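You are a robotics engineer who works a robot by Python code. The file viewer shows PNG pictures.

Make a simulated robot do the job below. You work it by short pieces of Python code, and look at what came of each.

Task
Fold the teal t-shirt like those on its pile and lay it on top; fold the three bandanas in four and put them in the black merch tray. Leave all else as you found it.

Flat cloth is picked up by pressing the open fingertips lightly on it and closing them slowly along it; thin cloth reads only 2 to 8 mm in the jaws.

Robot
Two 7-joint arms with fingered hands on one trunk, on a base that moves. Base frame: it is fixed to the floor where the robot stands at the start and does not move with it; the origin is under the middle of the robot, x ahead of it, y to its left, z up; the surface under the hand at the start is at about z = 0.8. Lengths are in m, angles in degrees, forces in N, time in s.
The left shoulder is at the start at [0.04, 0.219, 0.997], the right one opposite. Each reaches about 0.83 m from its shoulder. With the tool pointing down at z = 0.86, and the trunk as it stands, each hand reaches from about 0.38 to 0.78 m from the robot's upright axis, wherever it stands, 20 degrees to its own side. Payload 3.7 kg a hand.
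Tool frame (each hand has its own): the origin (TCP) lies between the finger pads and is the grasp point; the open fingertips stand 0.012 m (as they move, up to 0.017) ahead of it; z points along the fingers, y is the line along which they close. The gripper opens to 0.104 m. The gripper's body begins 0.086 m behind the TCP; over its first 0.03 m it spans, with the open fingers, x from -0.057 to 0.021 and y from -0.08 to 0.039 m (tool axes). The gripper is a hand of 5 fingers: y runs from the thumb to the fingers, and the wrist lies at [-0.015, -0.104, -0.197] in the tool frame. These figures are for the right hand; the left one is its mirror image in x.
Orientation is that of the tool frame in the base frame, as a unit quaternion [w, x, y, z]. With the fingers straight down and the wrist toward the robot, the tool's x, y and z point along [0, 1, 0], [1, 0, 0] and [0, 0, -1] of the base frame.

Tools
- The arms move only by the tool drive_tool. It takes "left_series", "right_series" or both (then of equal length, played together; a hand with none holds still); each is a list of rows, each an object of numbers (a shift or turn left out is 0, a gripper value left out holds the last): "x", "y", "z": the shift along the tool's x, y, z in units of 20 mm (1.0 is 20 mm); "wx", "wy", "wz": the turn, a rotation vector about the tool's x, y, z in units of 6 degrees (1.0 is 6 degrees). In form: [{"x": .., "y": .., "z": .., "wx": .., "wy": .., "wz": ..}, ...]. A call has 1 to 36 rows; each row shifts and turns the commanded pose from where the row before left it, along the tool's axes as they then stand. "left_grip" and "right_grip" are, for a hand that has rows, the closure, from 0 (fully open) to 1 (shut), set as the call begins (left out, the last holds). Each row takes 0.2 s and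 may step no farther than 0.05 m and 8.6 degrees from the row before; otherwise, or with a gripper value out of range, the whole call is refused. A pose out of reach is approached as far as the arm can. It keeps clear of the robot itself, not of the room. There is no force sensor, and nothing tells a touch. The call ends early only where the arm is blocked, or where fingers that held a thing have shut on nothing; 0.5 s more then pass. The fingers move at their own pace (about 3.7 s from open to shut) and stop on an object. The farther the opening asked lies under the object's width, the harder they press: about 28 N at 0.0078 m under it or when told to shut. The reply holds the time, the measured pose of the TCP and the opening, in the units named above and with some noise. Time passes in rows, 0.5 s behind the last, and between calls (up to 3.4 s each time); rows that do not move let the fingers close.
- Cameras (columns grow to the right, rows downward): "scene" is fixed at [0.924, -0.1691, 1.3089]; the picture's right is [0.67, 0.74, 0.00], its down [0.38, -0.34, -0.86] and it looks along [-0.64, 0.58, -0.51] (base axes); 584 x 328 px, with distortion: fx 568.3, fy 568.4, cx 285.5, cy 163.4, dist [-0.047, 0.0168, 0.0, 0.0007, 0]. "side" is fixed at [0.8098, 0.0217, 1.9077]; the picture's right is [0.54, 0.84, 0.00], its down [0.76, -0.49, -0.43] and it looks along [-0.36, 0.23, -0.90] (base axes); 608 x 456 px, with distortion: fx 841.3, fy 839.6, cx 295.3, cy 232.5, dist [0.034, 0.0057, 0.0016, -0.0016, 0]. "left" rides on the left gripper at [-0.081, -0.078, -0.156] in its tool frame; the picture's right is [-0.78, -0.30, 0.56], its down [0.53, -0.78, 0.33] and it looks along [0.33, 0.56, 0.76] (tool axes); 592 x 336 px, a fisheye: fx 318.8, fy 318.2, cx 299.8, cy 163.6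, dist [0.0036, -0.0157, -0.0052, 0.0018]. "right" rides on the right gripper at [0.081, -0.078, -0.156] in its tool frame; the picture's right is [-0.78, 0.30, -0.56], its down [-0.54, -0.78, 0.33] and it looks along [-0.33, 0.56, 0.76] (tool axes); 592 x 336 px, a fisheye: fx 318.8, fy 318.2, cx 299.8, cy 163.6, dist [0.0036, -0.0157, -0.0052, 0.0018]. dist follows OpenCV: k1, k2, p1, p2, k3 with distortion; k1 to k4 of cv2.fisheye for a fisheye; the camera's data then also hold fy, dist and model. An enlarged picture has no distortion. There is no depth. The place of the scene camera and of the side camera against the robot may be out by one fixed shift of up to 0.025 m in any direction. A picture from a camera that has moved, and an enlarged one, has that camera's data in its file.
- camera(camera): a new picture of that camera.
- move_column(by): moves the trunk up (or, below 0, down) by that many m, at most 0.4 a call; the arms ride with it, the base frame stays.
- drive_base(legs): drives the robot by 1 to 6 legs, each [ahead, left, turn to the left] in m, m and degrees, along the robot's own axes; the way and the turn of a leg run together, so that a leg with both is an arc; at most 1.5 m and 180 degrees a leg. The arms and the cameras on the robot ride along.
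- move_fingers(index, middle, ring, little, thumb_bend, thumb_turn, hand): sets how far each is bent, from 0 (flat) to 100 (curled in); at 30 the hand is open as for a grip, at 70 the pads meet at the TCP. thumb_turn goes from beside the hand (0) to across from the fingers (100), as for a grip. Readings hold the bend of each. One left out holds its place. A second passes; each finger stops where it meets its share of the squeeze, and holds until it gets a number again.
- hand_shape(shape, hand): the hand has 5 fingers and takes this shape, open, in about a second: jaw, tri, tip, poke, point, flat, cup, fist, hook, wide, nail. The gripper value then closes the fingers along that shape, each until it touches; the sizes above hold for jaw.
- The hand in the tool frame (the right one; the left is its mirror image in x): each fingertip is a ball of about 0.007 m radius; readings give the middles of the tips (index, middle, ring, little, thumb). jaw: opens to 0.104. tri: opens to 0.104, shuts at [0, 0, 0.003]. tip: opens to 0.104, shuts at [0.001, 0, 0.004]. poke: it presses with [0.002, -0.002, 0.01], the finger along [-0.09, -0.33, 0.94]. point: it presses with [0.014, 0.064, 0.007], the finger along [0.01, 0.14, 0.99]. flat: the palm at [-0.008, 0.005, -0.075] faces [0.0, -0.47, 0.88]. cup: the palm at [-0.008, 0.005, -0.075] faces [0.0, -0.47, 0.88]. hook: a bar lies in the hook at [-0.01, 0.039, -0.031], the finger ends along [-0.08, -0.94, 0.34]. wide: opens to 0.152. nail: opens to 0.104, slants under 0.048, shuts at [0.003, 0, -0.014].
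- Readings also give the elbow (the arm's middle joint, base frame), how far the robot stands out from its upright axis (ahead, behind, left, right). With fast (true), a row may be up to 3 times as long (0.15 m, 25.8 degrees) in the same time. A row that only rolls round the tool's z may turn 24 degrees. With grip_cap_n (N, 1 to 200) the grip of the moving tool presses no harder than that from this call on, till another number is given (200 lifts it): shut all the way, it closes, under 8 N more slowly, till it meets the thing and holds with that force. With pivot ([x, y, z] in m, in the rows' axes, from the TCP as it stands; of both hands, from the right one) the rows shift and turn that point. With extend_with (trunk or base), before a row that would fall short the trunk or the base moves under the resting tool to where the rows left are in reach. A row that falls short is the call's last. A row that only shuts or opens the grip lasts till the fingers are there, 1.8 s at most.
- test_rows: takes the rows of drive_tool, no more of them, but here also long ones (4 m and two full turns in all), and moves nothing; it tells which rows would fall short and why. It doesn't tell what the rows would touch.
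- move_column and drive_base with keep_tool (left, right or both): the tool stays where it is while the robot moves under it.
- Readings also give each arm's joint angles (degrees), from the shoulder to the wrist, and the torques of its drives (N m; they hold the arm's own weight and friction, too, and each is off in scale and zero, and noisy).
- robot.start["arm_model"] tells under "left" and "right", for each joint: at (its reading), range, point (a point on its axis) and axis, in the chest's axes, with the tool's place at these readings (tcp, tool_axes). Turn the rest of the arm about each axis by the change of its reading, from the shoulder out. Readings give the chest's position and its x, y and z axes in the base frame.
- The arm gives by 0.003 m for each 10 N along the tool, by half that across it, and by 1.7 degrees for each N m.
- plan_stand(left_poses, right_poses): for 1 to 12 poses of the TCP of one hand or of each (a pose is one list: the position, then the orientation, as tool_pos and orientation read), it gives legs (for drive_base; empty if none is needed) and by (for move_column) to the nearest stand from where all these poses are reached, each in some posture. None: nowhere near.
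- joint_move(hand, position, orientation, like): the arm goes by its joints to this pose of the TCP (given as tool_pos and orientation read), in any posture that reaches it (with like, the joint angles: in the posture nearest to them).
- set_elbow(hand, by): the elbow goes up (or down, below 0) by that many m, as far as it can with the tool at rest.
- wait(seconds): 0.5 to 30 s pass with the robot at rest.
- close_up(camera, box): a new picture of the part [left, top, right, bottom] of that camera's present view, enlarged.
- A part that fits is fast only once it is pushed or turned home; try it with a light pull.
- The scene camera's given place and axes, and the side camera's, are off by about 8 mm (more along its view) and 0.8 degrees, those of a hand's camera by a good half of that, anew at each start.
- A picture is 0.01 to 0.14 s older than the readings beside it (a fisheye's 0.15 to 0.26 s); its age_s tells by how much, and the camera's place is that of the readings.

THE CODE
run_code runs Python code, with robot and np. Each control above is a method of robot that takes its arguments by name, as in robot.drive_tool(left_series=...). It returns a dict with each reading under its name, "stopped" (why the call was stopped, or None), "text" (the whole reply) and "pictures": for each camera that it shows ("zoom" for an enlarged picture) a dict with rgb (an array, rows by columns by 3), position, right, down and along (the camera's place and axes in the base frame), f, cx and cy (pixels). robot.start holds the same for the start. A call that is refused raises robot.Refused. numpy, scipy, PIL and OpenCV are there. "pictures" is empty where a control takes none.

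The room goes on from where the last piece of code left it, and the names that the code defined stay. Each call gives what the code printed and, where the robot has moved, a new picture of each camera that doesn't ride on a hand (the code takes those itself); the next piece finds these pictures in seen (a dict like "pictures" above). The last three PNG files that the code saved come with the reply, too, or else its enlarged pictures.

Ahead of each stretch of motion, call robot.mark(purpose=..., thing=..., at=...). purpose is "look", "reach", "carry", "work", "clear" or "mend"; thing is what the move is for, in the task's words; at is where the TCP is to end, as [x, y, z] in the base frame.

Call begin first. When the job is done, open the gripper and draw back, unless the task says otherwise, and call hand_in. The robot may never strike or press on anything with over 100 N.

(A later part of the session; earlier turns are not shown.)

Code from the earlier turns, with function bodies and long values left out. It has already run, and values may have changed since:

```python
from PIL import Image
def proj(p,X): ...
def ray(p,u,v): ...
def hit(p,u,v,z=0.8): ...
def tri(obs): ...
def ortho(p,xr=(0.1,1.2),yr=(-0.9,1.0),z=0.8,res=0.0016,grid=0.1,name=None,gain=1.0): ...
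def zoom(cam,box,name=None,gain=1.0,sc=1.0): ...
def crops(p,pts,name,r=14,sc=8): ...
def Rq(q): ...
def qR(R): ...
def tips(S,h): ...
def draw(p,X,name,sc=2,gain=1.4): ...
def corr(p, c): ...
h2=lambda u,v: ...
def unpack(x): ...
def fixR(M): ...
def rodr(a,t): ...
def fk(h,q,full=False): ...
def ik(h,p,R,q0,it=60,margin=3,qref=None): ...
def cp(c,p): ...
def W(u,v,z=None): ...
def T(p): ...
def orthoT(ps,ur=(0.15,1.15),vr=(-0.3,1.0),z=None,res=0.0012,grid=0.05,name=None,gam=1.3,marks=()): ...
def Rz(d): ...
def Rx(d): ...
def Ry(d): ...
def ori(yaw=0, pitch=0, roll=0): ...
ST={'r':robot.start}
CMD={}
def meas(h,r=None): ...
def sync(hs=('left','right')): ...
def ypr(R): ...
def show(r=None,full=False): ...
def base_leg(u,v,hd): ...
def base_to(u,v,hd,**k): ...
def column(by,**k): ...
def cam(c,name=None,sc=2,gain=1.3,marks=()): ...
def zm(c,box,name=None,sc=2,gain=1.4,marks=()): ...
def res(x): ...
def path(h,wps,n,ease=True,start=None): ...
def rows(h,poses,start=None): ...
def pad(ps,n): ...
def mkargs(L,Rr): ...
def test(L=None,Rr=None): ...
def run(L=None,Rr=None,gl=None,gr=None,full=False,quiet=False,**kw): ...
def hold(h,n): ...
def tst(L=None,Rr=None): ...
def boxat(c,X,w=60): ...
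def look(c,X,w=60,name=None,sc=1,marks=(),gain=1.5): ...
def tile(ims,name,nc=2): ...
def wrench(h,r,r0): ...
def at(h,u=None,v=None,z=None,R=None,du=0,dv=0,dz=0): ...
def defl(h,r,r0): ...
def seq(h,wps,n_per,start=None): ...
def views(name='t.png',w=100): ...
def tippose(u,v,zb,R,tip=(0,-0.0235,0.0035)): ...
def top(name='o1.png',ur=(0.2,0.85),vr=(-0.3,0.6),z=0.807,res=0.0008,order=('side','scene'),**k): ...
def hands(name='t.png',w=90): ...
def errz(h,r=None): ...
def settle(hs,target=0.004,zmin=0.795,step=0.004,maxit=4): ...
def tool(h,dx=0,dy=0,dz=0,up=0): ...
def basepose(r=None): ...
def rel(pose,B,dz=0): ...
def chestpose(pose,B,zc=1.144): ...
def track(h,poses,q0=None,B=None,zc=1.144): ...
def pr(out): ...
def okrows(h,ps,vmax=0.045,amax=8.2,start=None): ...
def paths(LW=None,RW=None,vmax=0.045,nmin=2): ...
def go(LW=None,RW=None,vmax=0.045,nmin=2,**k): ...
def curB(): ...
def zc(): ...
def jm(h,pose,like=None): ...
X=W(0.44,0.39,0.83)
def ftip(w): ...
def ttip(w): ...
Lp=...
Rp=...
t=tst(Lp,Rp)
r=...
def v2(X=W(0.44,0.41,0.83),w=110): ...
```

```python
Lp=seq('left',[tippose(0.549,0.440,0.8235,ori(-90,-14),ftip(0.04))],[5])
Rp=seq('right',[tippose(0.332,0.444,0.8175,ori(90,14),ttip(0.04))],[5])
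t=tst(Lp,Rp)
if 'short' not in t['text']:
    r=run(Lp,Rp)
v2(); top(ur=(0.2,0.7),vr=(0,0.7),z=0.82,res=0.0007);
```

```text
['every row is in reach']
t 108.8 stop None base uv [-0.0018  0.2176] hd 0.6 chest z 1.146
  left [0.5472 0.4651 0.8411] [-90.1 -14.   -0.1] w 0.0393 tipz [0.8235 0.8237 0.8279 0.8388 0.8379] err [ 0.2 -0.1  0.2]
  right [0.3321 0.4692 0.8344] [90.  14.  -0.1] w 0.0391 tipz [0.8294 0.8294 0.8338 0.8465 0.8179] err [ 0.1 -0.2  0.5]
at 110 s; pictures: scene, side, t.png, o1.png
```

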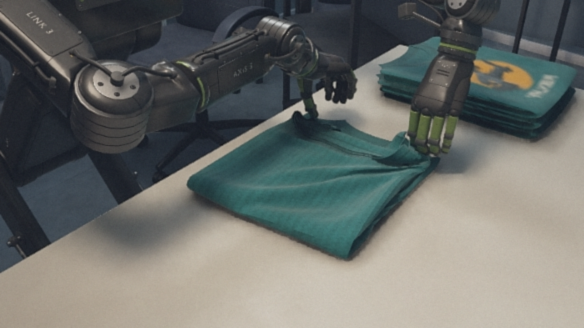

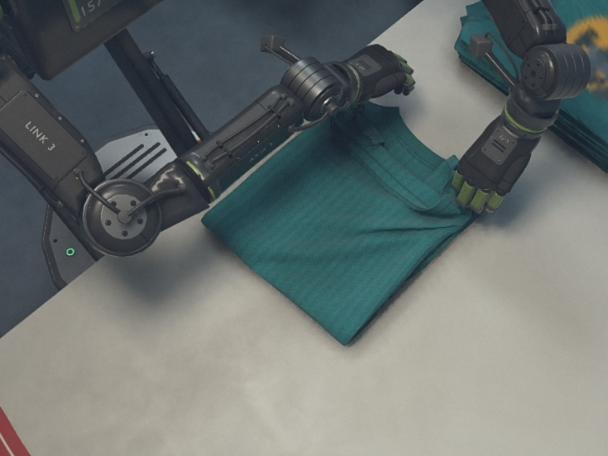

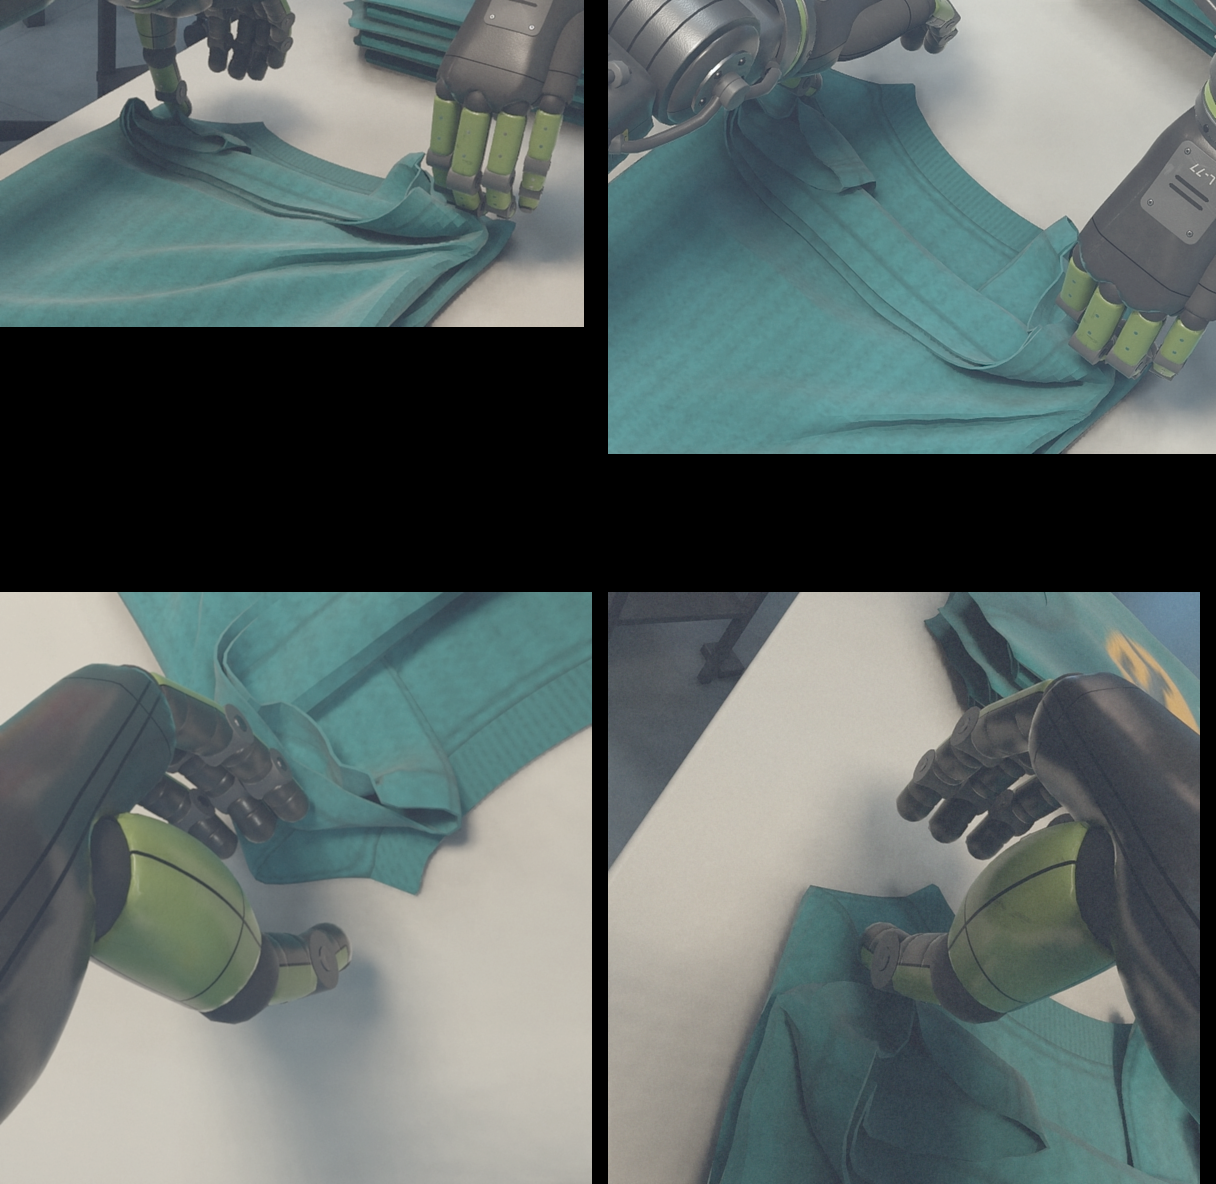

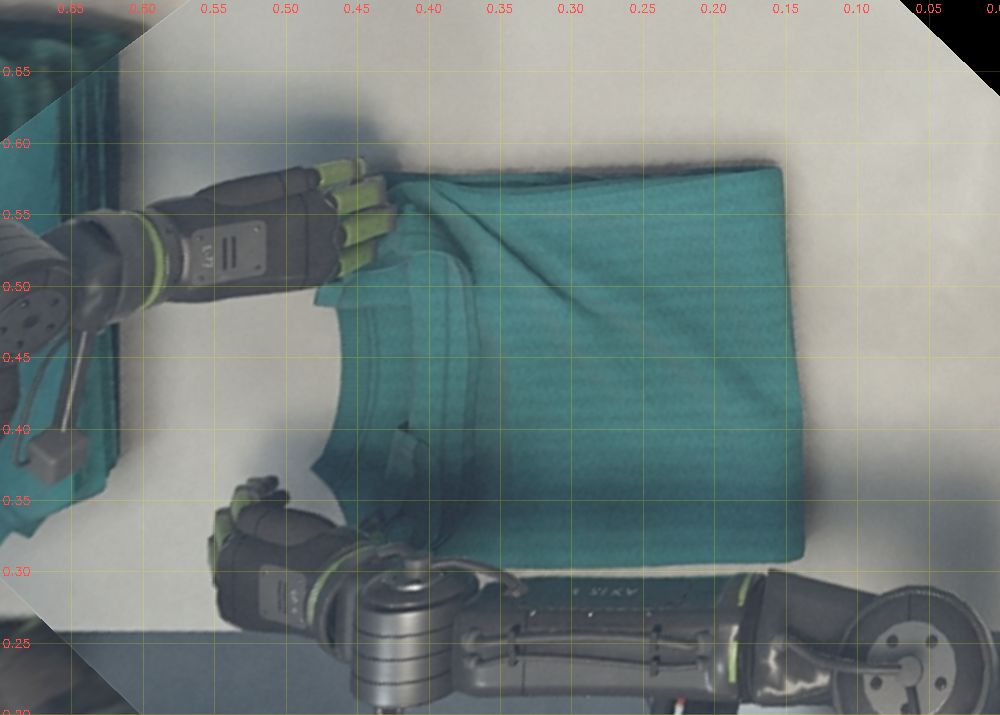

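```python
X=W(0.385,0.39,0.83)
za,a=look('scene',X,55,sc=2); zb,b=look('side',X,55,sc=2)
Image.fromarray(a).save('a.png');Image.fromarray(b).save('b.png')
```

```text
at 110 s; pictures: a.png, b.png
```

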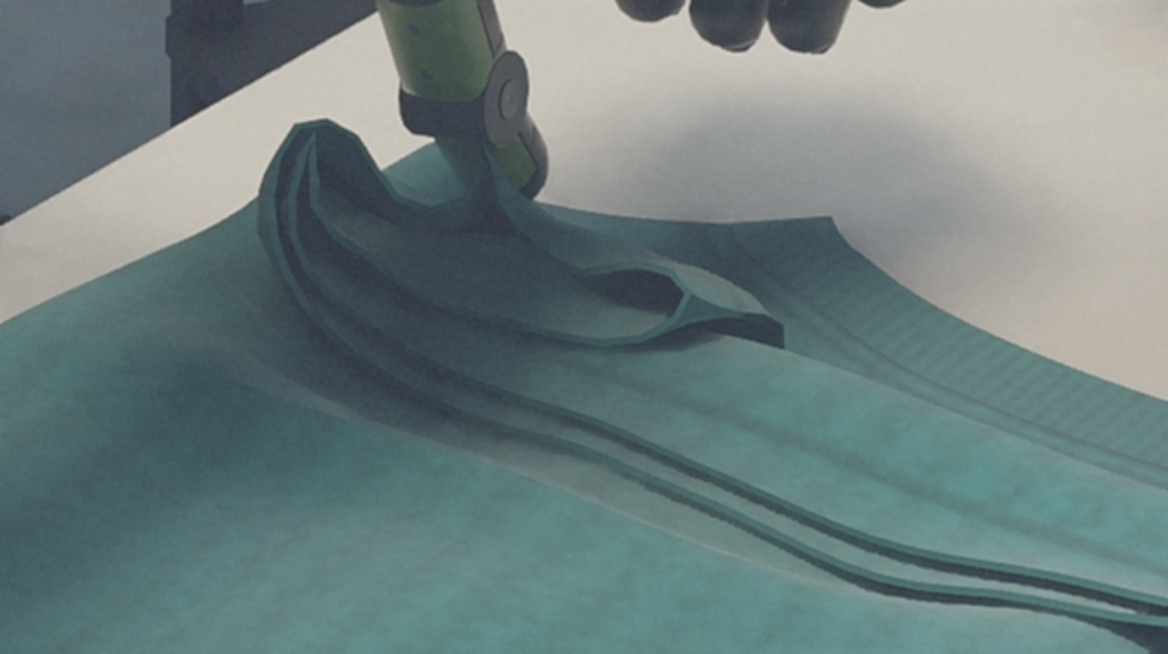

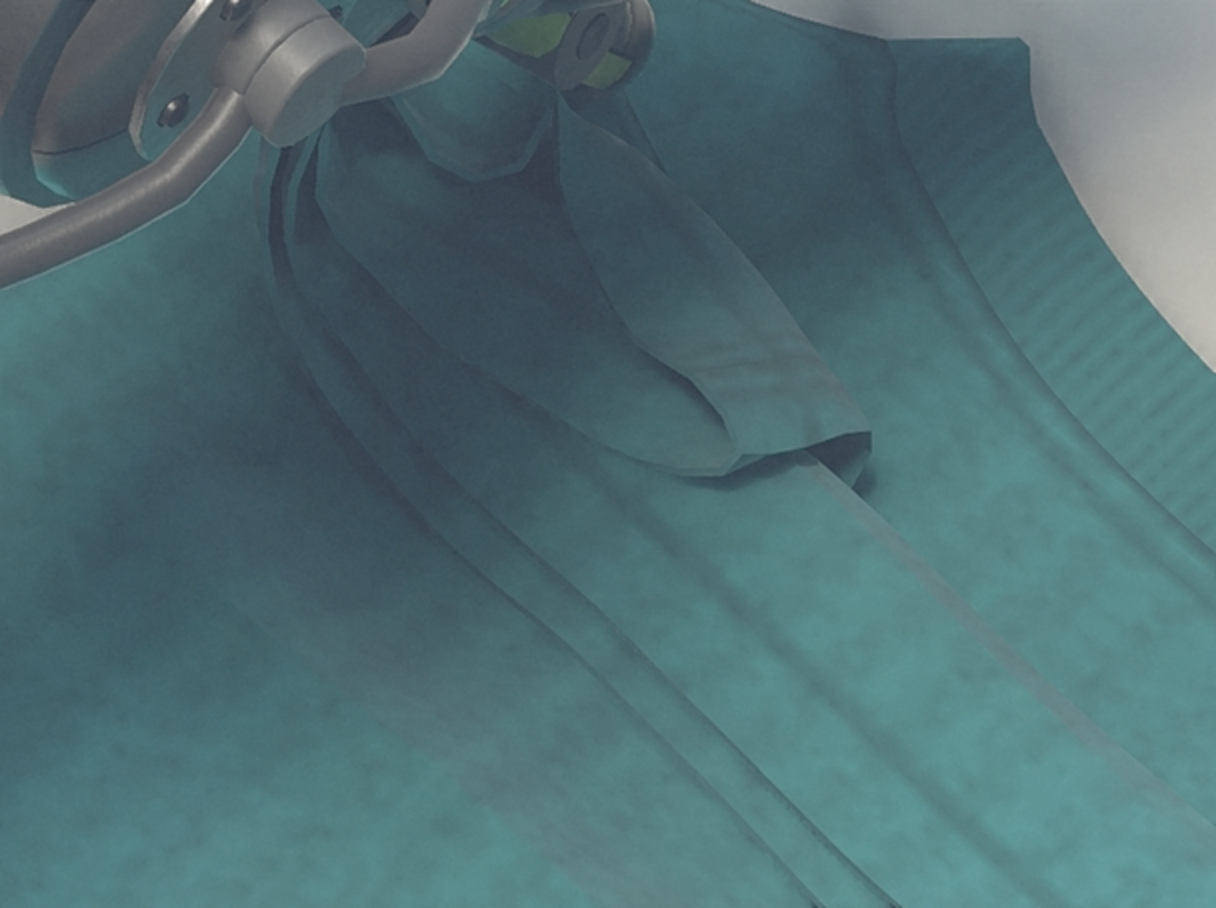

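```python
for pa,pb in [((688,292),(738,455)),((783,325),(870,433)),((510,160),(612,45)),((832,217),(1027,40)),((490,150),(557,90))]:
    X,e=tri([(za,)+h2(*pa),(zb,)+h2(*pb)]); print(T(X),e)
print(T(tips(ST['r'],'right')[4]))
for z in [0.82,0.83]: print(z,[T(hit(za,*h2(*p),z))[:2] for p in [(880,590),(600,455)]],[T(hit(zb,*h2(*p),z))[:2] for p in [(815,905),(560,640),(430,520)]])
Lq=seq('left',[tippose(0.549,0.468,0.821,ori(-90,-14),ftip(0.04))],[4])
r=run(Lq,None)
v2()
```

```text
[0.3992 0.3967 0.84  ] [0.0001, 0.0001]
[0.404  0.4189 0.8263] [0.0001, 0.0001]
[0.3374 0.4366 0.829 ] [0.0008, 0.0008]
[0.3681 0.4921 0.8057] [0.0002, 0.0002]
[0.3421 0.4216 0.8384] [0.0003, 0.0003]
[0.3323 0.4427 0.8249]
0.82 [array([0.457 , 0.3649]), array([0.3988, 0.3734])] [array([0.4468, 0.3644]), array([0.3955, 0.369 ]), array([0.3704, 0.3697])]
0.83 [array([0.4655, 0.35  ]), array([0.4086, 0.3584])] [array([0.4499, 0.3597]), array([0.3991, 0.3643]), array([0.3742, 0.365 ])]
t 111.1 stop None base uv [-0.0018  0.2176] hd 0.6 chest z 1.1459
  left [0.5467 0.4933 0.8391] [-90.1 -14.    0.1] w 0.0393 tipz [0.8215 0.8217 0.8259 0.8369 0.8359] err [-0.3  0.   0.7]
  right [0.3321 0.4694 0.8344] [90.  14.  -0.1] w 0.0391 tipz [0.8294 0.8294 0.8338 0.8465 0.8179] err [ 0.1 -0.1  0.5]
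at 111 s; pictures: scene, side, t.png
```

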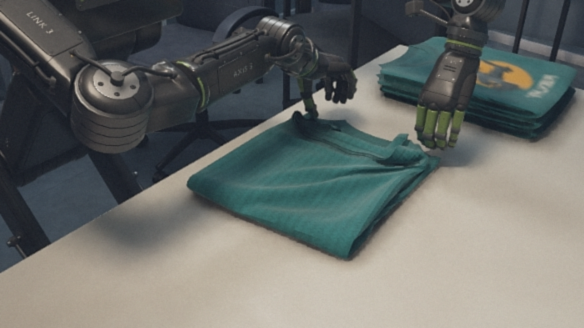

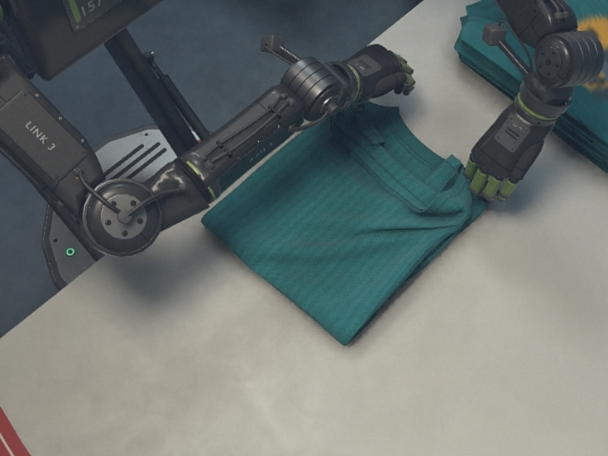

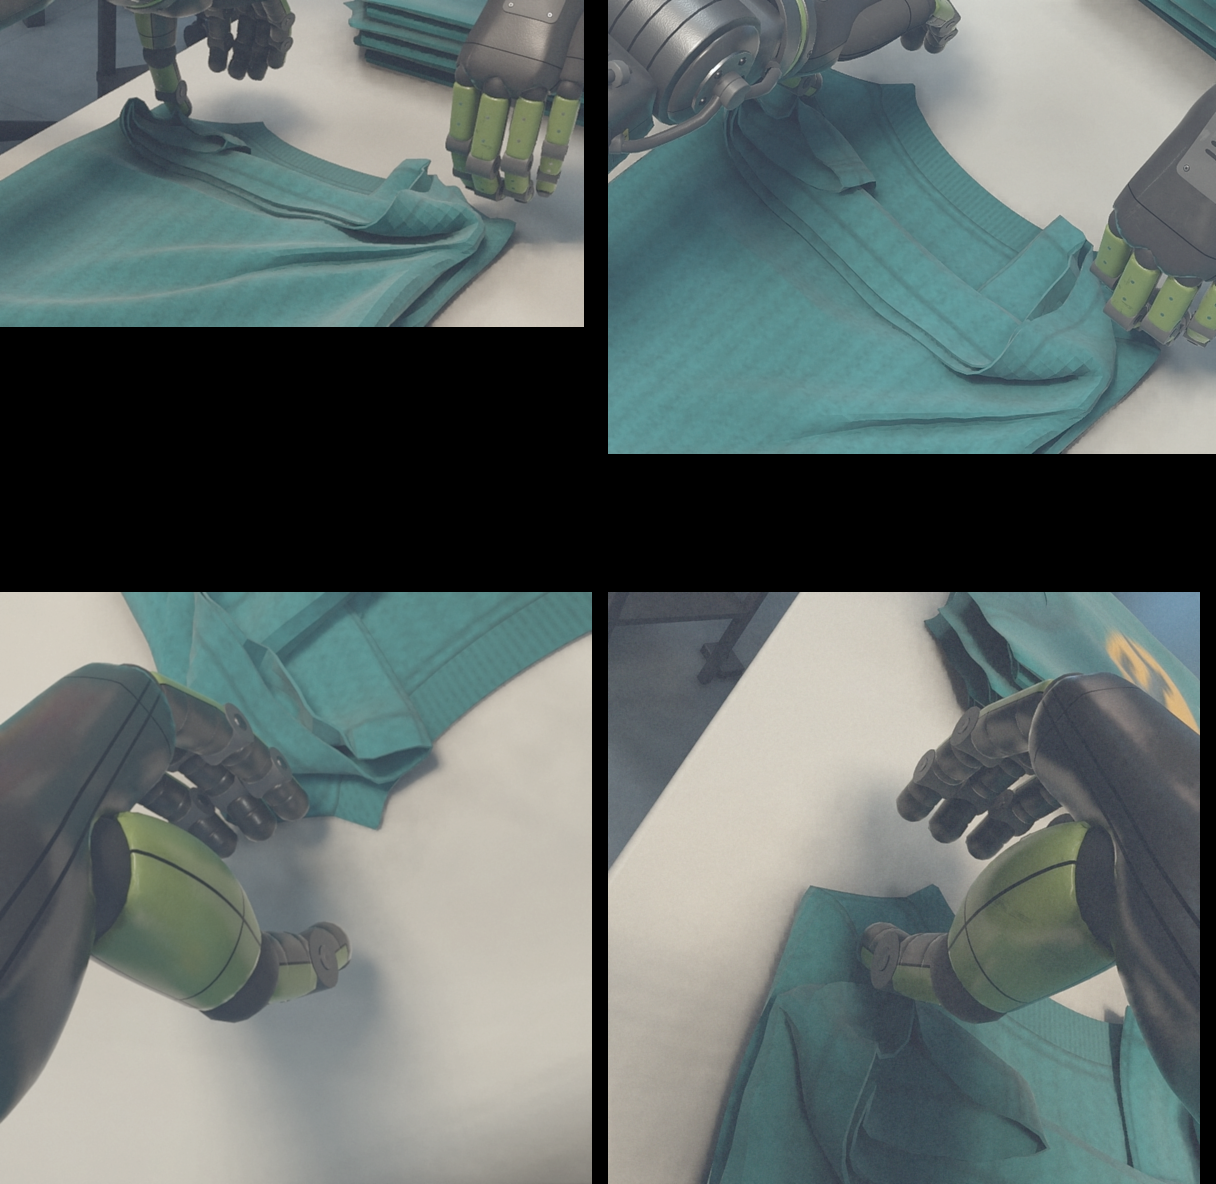

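```python
robot.mark(purpose='work',thing='teal t-shirt',at=list(W(0.48,0.47,0.835)))
fl=(0.002,0.027,0.004); fr=(-0.002,0.027,0.004); RL=ori(-90,-14); RR=ori(90,-14)
r=go([tippose(0.54,0.455,0.858,RL,fl),tippose(0.485,0.37,0.862,RL,fl),tippose(0.478,0.345,0.84,RL,fl),tippose(0.478,0.348,0.828,RL,fl)],
     [(W(0.334,0.455,0.875),ori(90,6)),tippose(0.34,0.37,0.865,RR,fr),tippose(0.342,0.345,0.84,RR,fr),tippose(0.342,0.35,0.823,RR,fr)],vmax=0.03,quiet=True)
Lp=seq('left',[tippose(0.478,0.38,0.824,RL,fl),tippose(0.478,0.415,0.821,RL,fl)],[4,4])
Rp=seq('right',[tippose(0.342,0.385,0.819,RR,fr),tippose(0.342,0.42,0.815,RR,fr)],[4,4])
t=tst(Lp,Rp)
if 'short' not in t['text']:
    r=run(Lp,Rp)
v2(); top(ur=(0.2,0.7),vr=(0,0.7),z=0.82,res=0.0007);
```

```text
['every row is in reach']
t 116.1 stop None base uv [-0.0018  0.2176] hd 0.6 chest z 1.1454
  left [0.4754 0.44   0.8388] [-90.1 -14.1   0.1] w 0.0391 tipz [0.8211 0.8214 0.825  0.8366 0.8357] err [-0.6 -0.3  0.4]
  right [0.3401 0.3937 0.8318] [ 90.  -14.1  -0. ] w 0.0391 tipz [0.814  0.8139 0.8183 0.8294 0.8289] err [ 0.1 -1.  -0.6]
at 116 s; pictures: scene, side, t.png, o1.png
```

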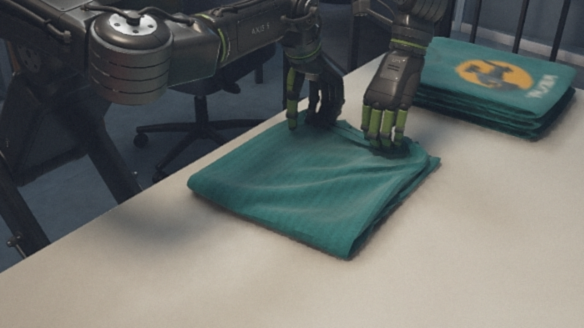

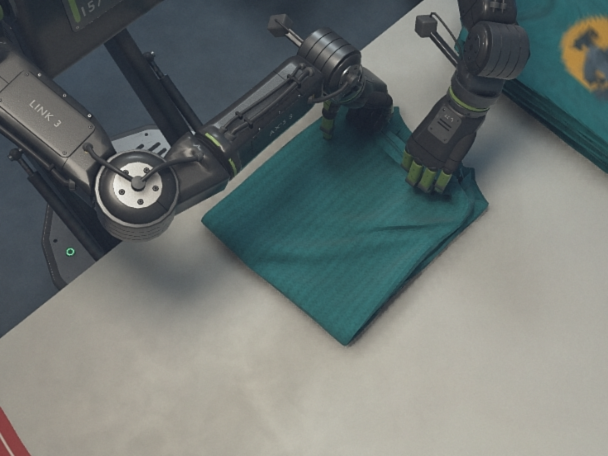

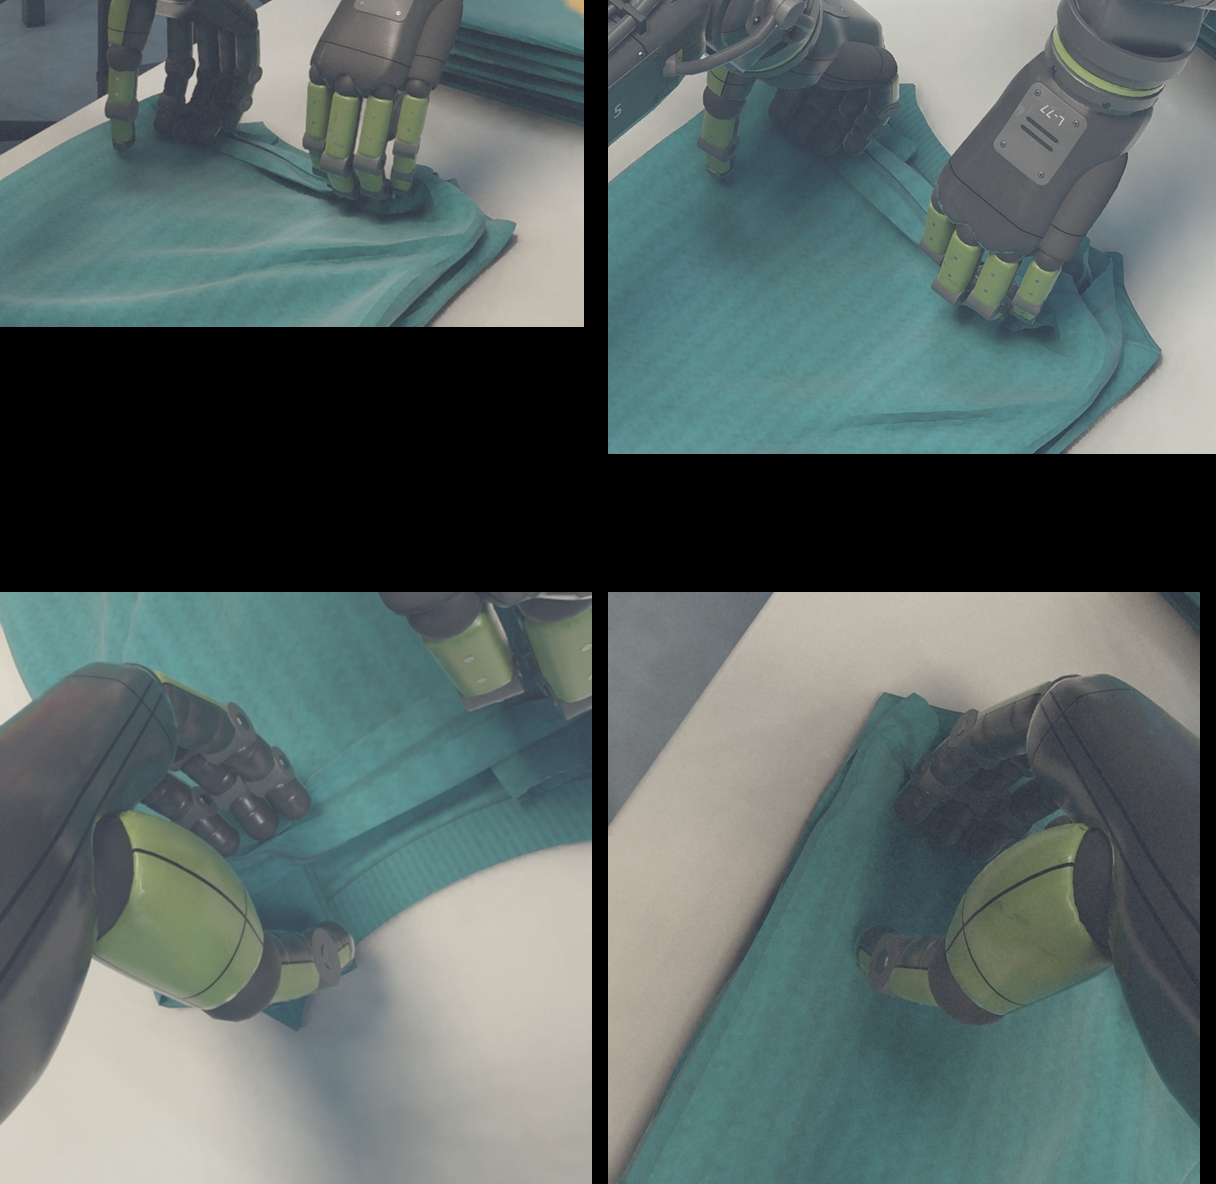

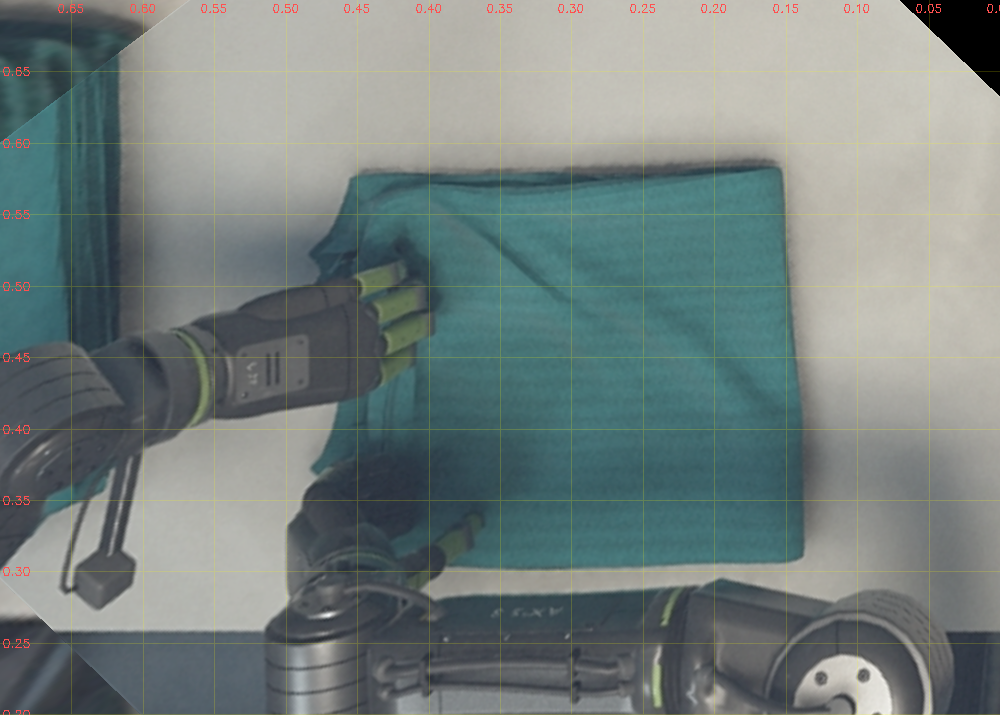

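```python
Lp=seq('left',[tippose(0.478,0.445,0.817,RL,fl),tippose(0.478,0.48,0.815,RL,fl)],[4,4])
Rp=seq('right',[tippose(0.342,0.445,0.812,ori(90,-10),fr),tippose(0.342,0.48,0.812,ori(90,-6),fr)],[4,4])
t=tst(Lp,Rp)
if 'short' not in t['text']:
    r=run(Lp,Rp)
v2(); top(ur=(0.2,0.7),vr=(0,0.7),z=0.82,res=0.0007);
```

```text
['every row is in reach']
t 118.2 stop None base uv [-0.0018  0.2176] hd 0.6 chest z 1.1452
  left [0.4753 0.5048 0.8329] [-90. -14.  -0.] w 0.0393 tipz [0.8153 0.8155 0.8193 0.8306 0.8297] err [-0.7 -0.5  0.5]
  right [0.3399 0.4536 0.8255] [89.9 -5.9  0.1] w 0.0389 tipz [0.8113 0.8112 0.8157 0.8275 0.8186] err [-0.1  0.  -0.3]
at 118 s; pictures: scene, side, t.png, o1.png
```

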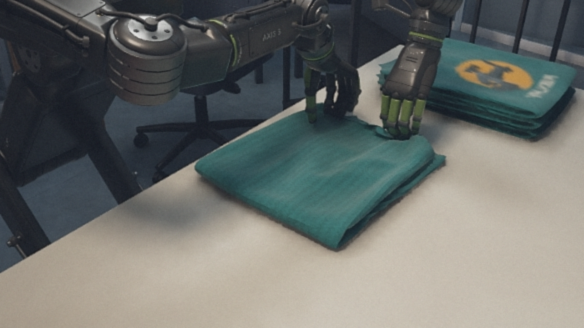

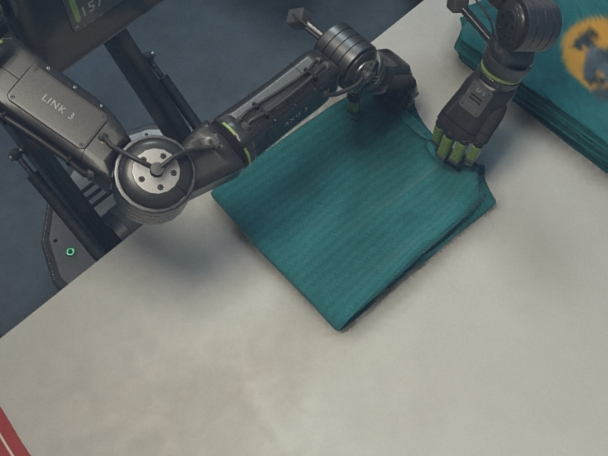

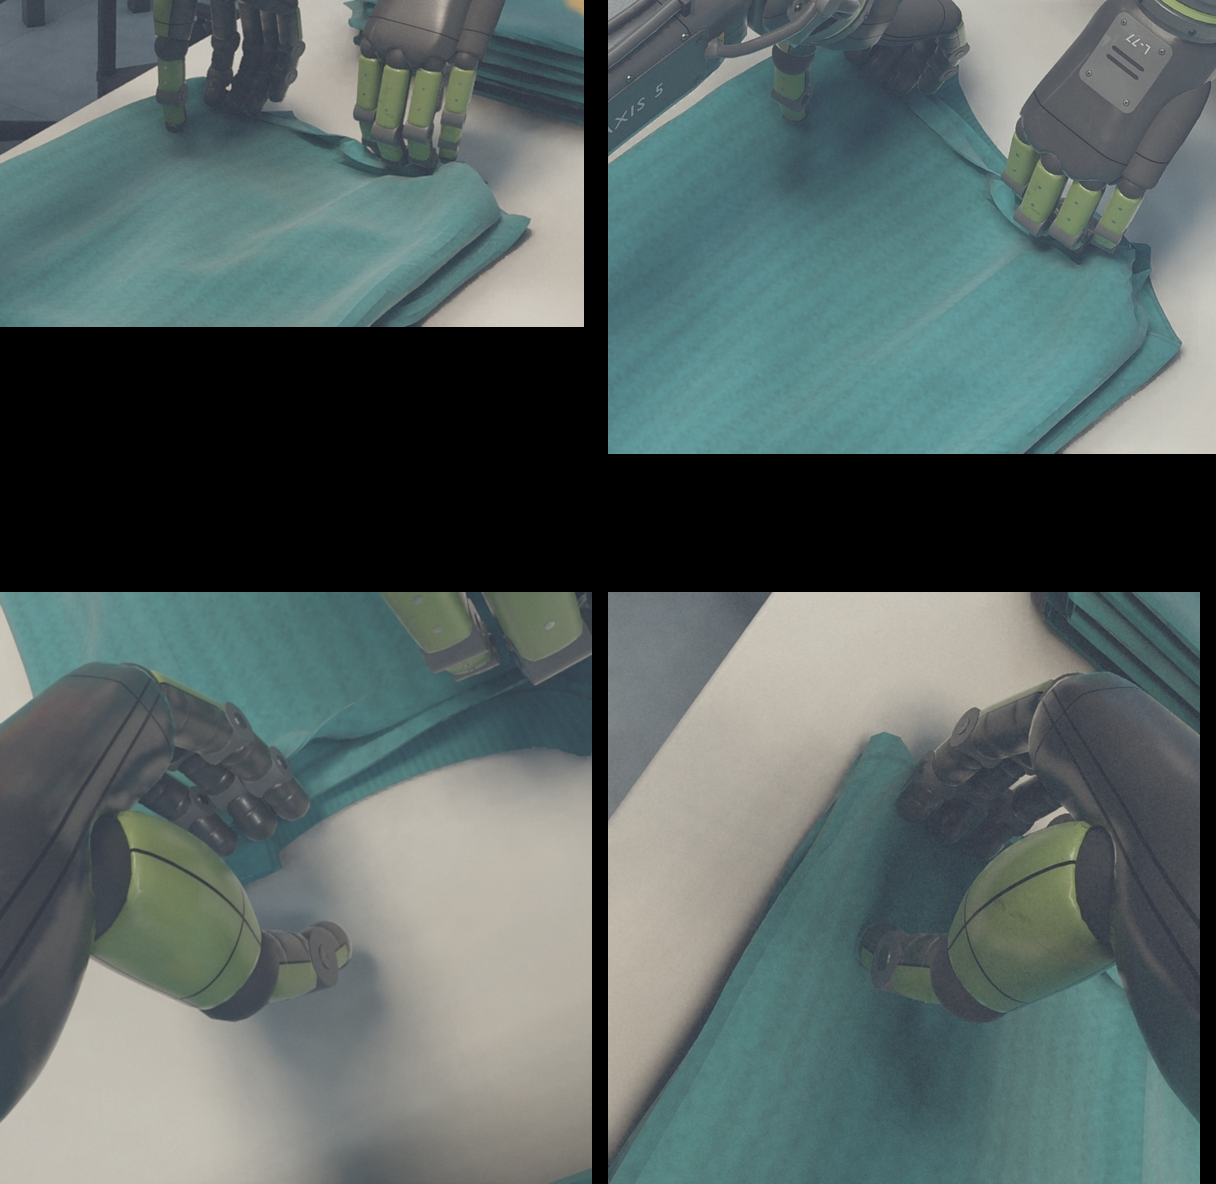

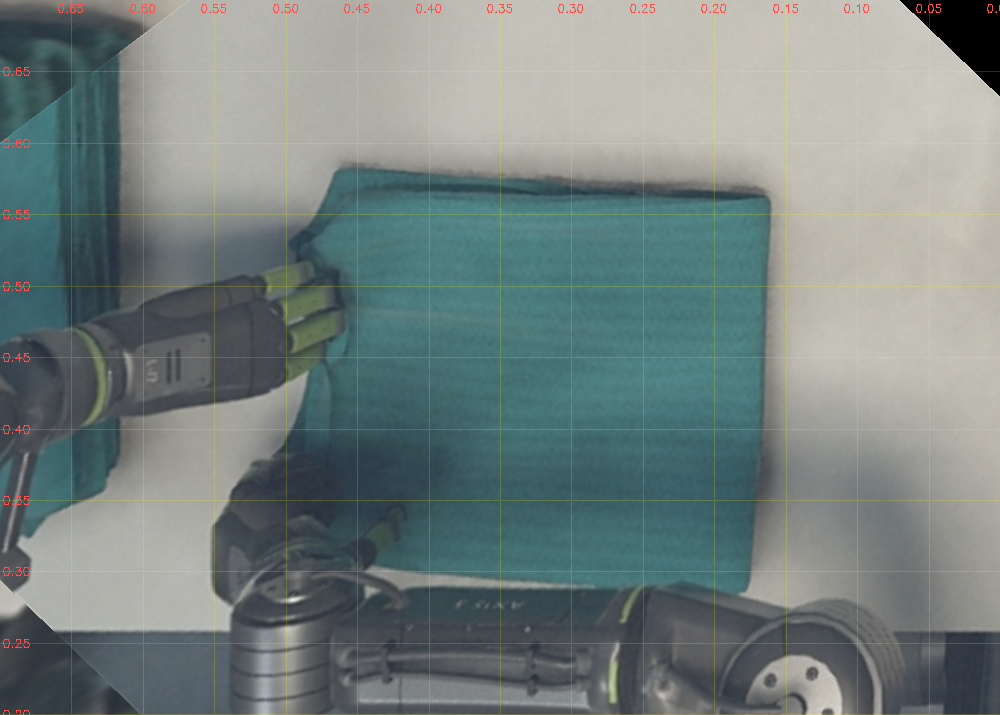

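```python
robot.mark(purpose='clear',thing='teal t-shirt',at=list(W(0.5,0.52,0.95)))
r=go([tippose(0.478,0.492,0.826,RL,fl),(W(0.485,0.53,0.90),ori(-80,-8)),(W(0.50,0.56,0.97),ori(-50,0))],[tippose(0.342,0.484,0.826,ori(90,-6),fr),(W(0.345,0.44,0.90),ori(90,0)),(W(0.38,0.30,0.96),ori(90,0))],vmax=0.04)
X=W(0.44,0.45,0.82)
za,a=look('scene',X,120,sc=2); zb,b=look('side',X,120,sc=2)
Image.fromarray(a).save('a.png');Image.fromarray(b).save('b.png')
top(ur=(0.2,0.7),vr=(0,0.7),z=0.815,res=0.0007);
```

```text
t 120.4 stop None base uv [-0.0018  0.2175] hd 0.6 chest z 1.1442
  left [0.4998 0.5592 0.9707] [-50.1  -0.1   0.2] w 0.0393 tipz [0.9595 0.9599 0.9636 0.9758 0.9606] err [-0.2 -0.8  0.7]
  right [0.3793 0.2987 0.9597] [89.9 -0.   0. ] w 0.0391 tipz [0.9482 0.9481 0.9527 0.9649 0.9499] err [-0.7 -1.3 -0.3]
at 120 s; pictures: scene, side, a.png, b.png, o1.png
```

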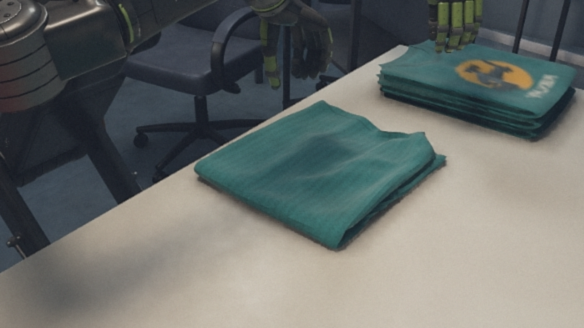

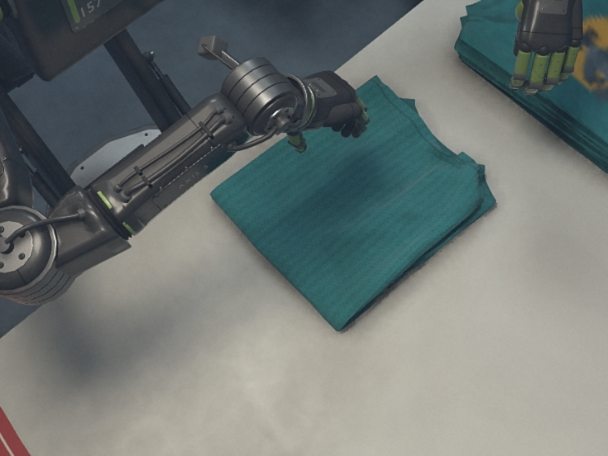

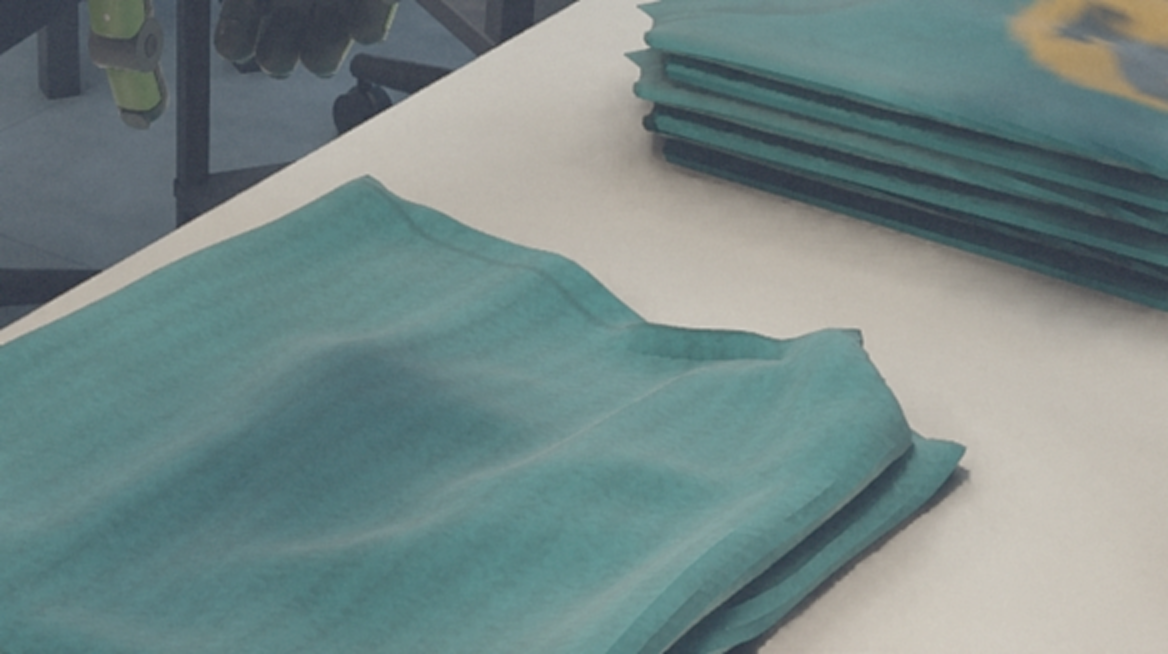

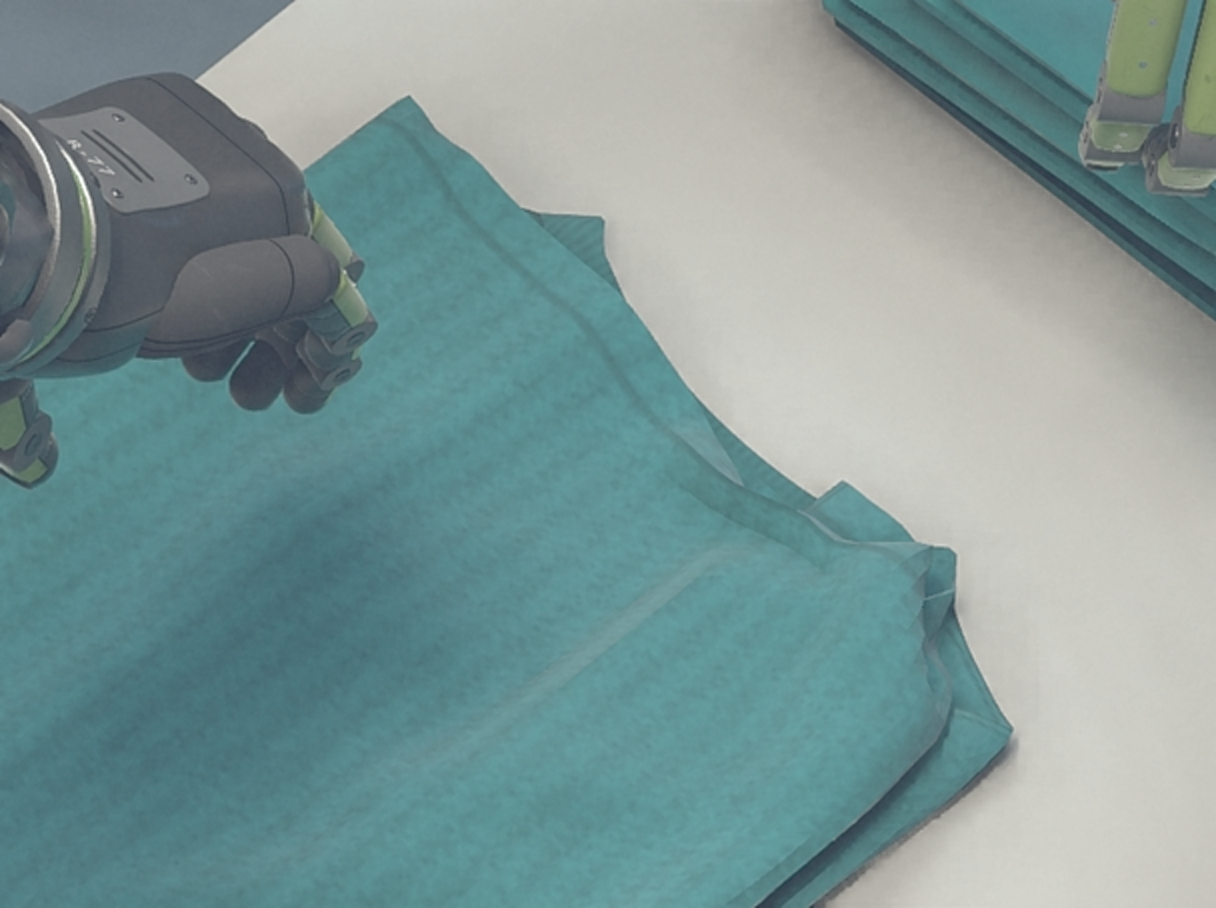

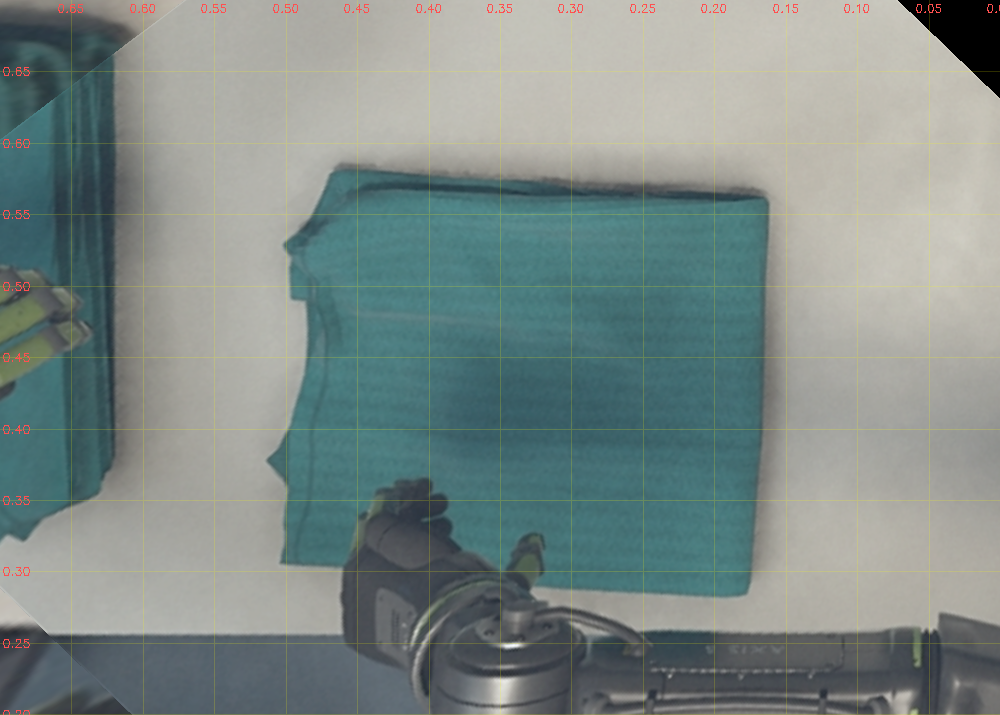

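```python
Rc=cam('right','r.png',gain=1.8); Lc=cam('left','l.png',gain=1.5)
Zr=zm('scene',[270,0,584,130],'z1.png',gain=2.0)
```

```text
at 120 s; pictures: r.png, l.png, z1.png
```

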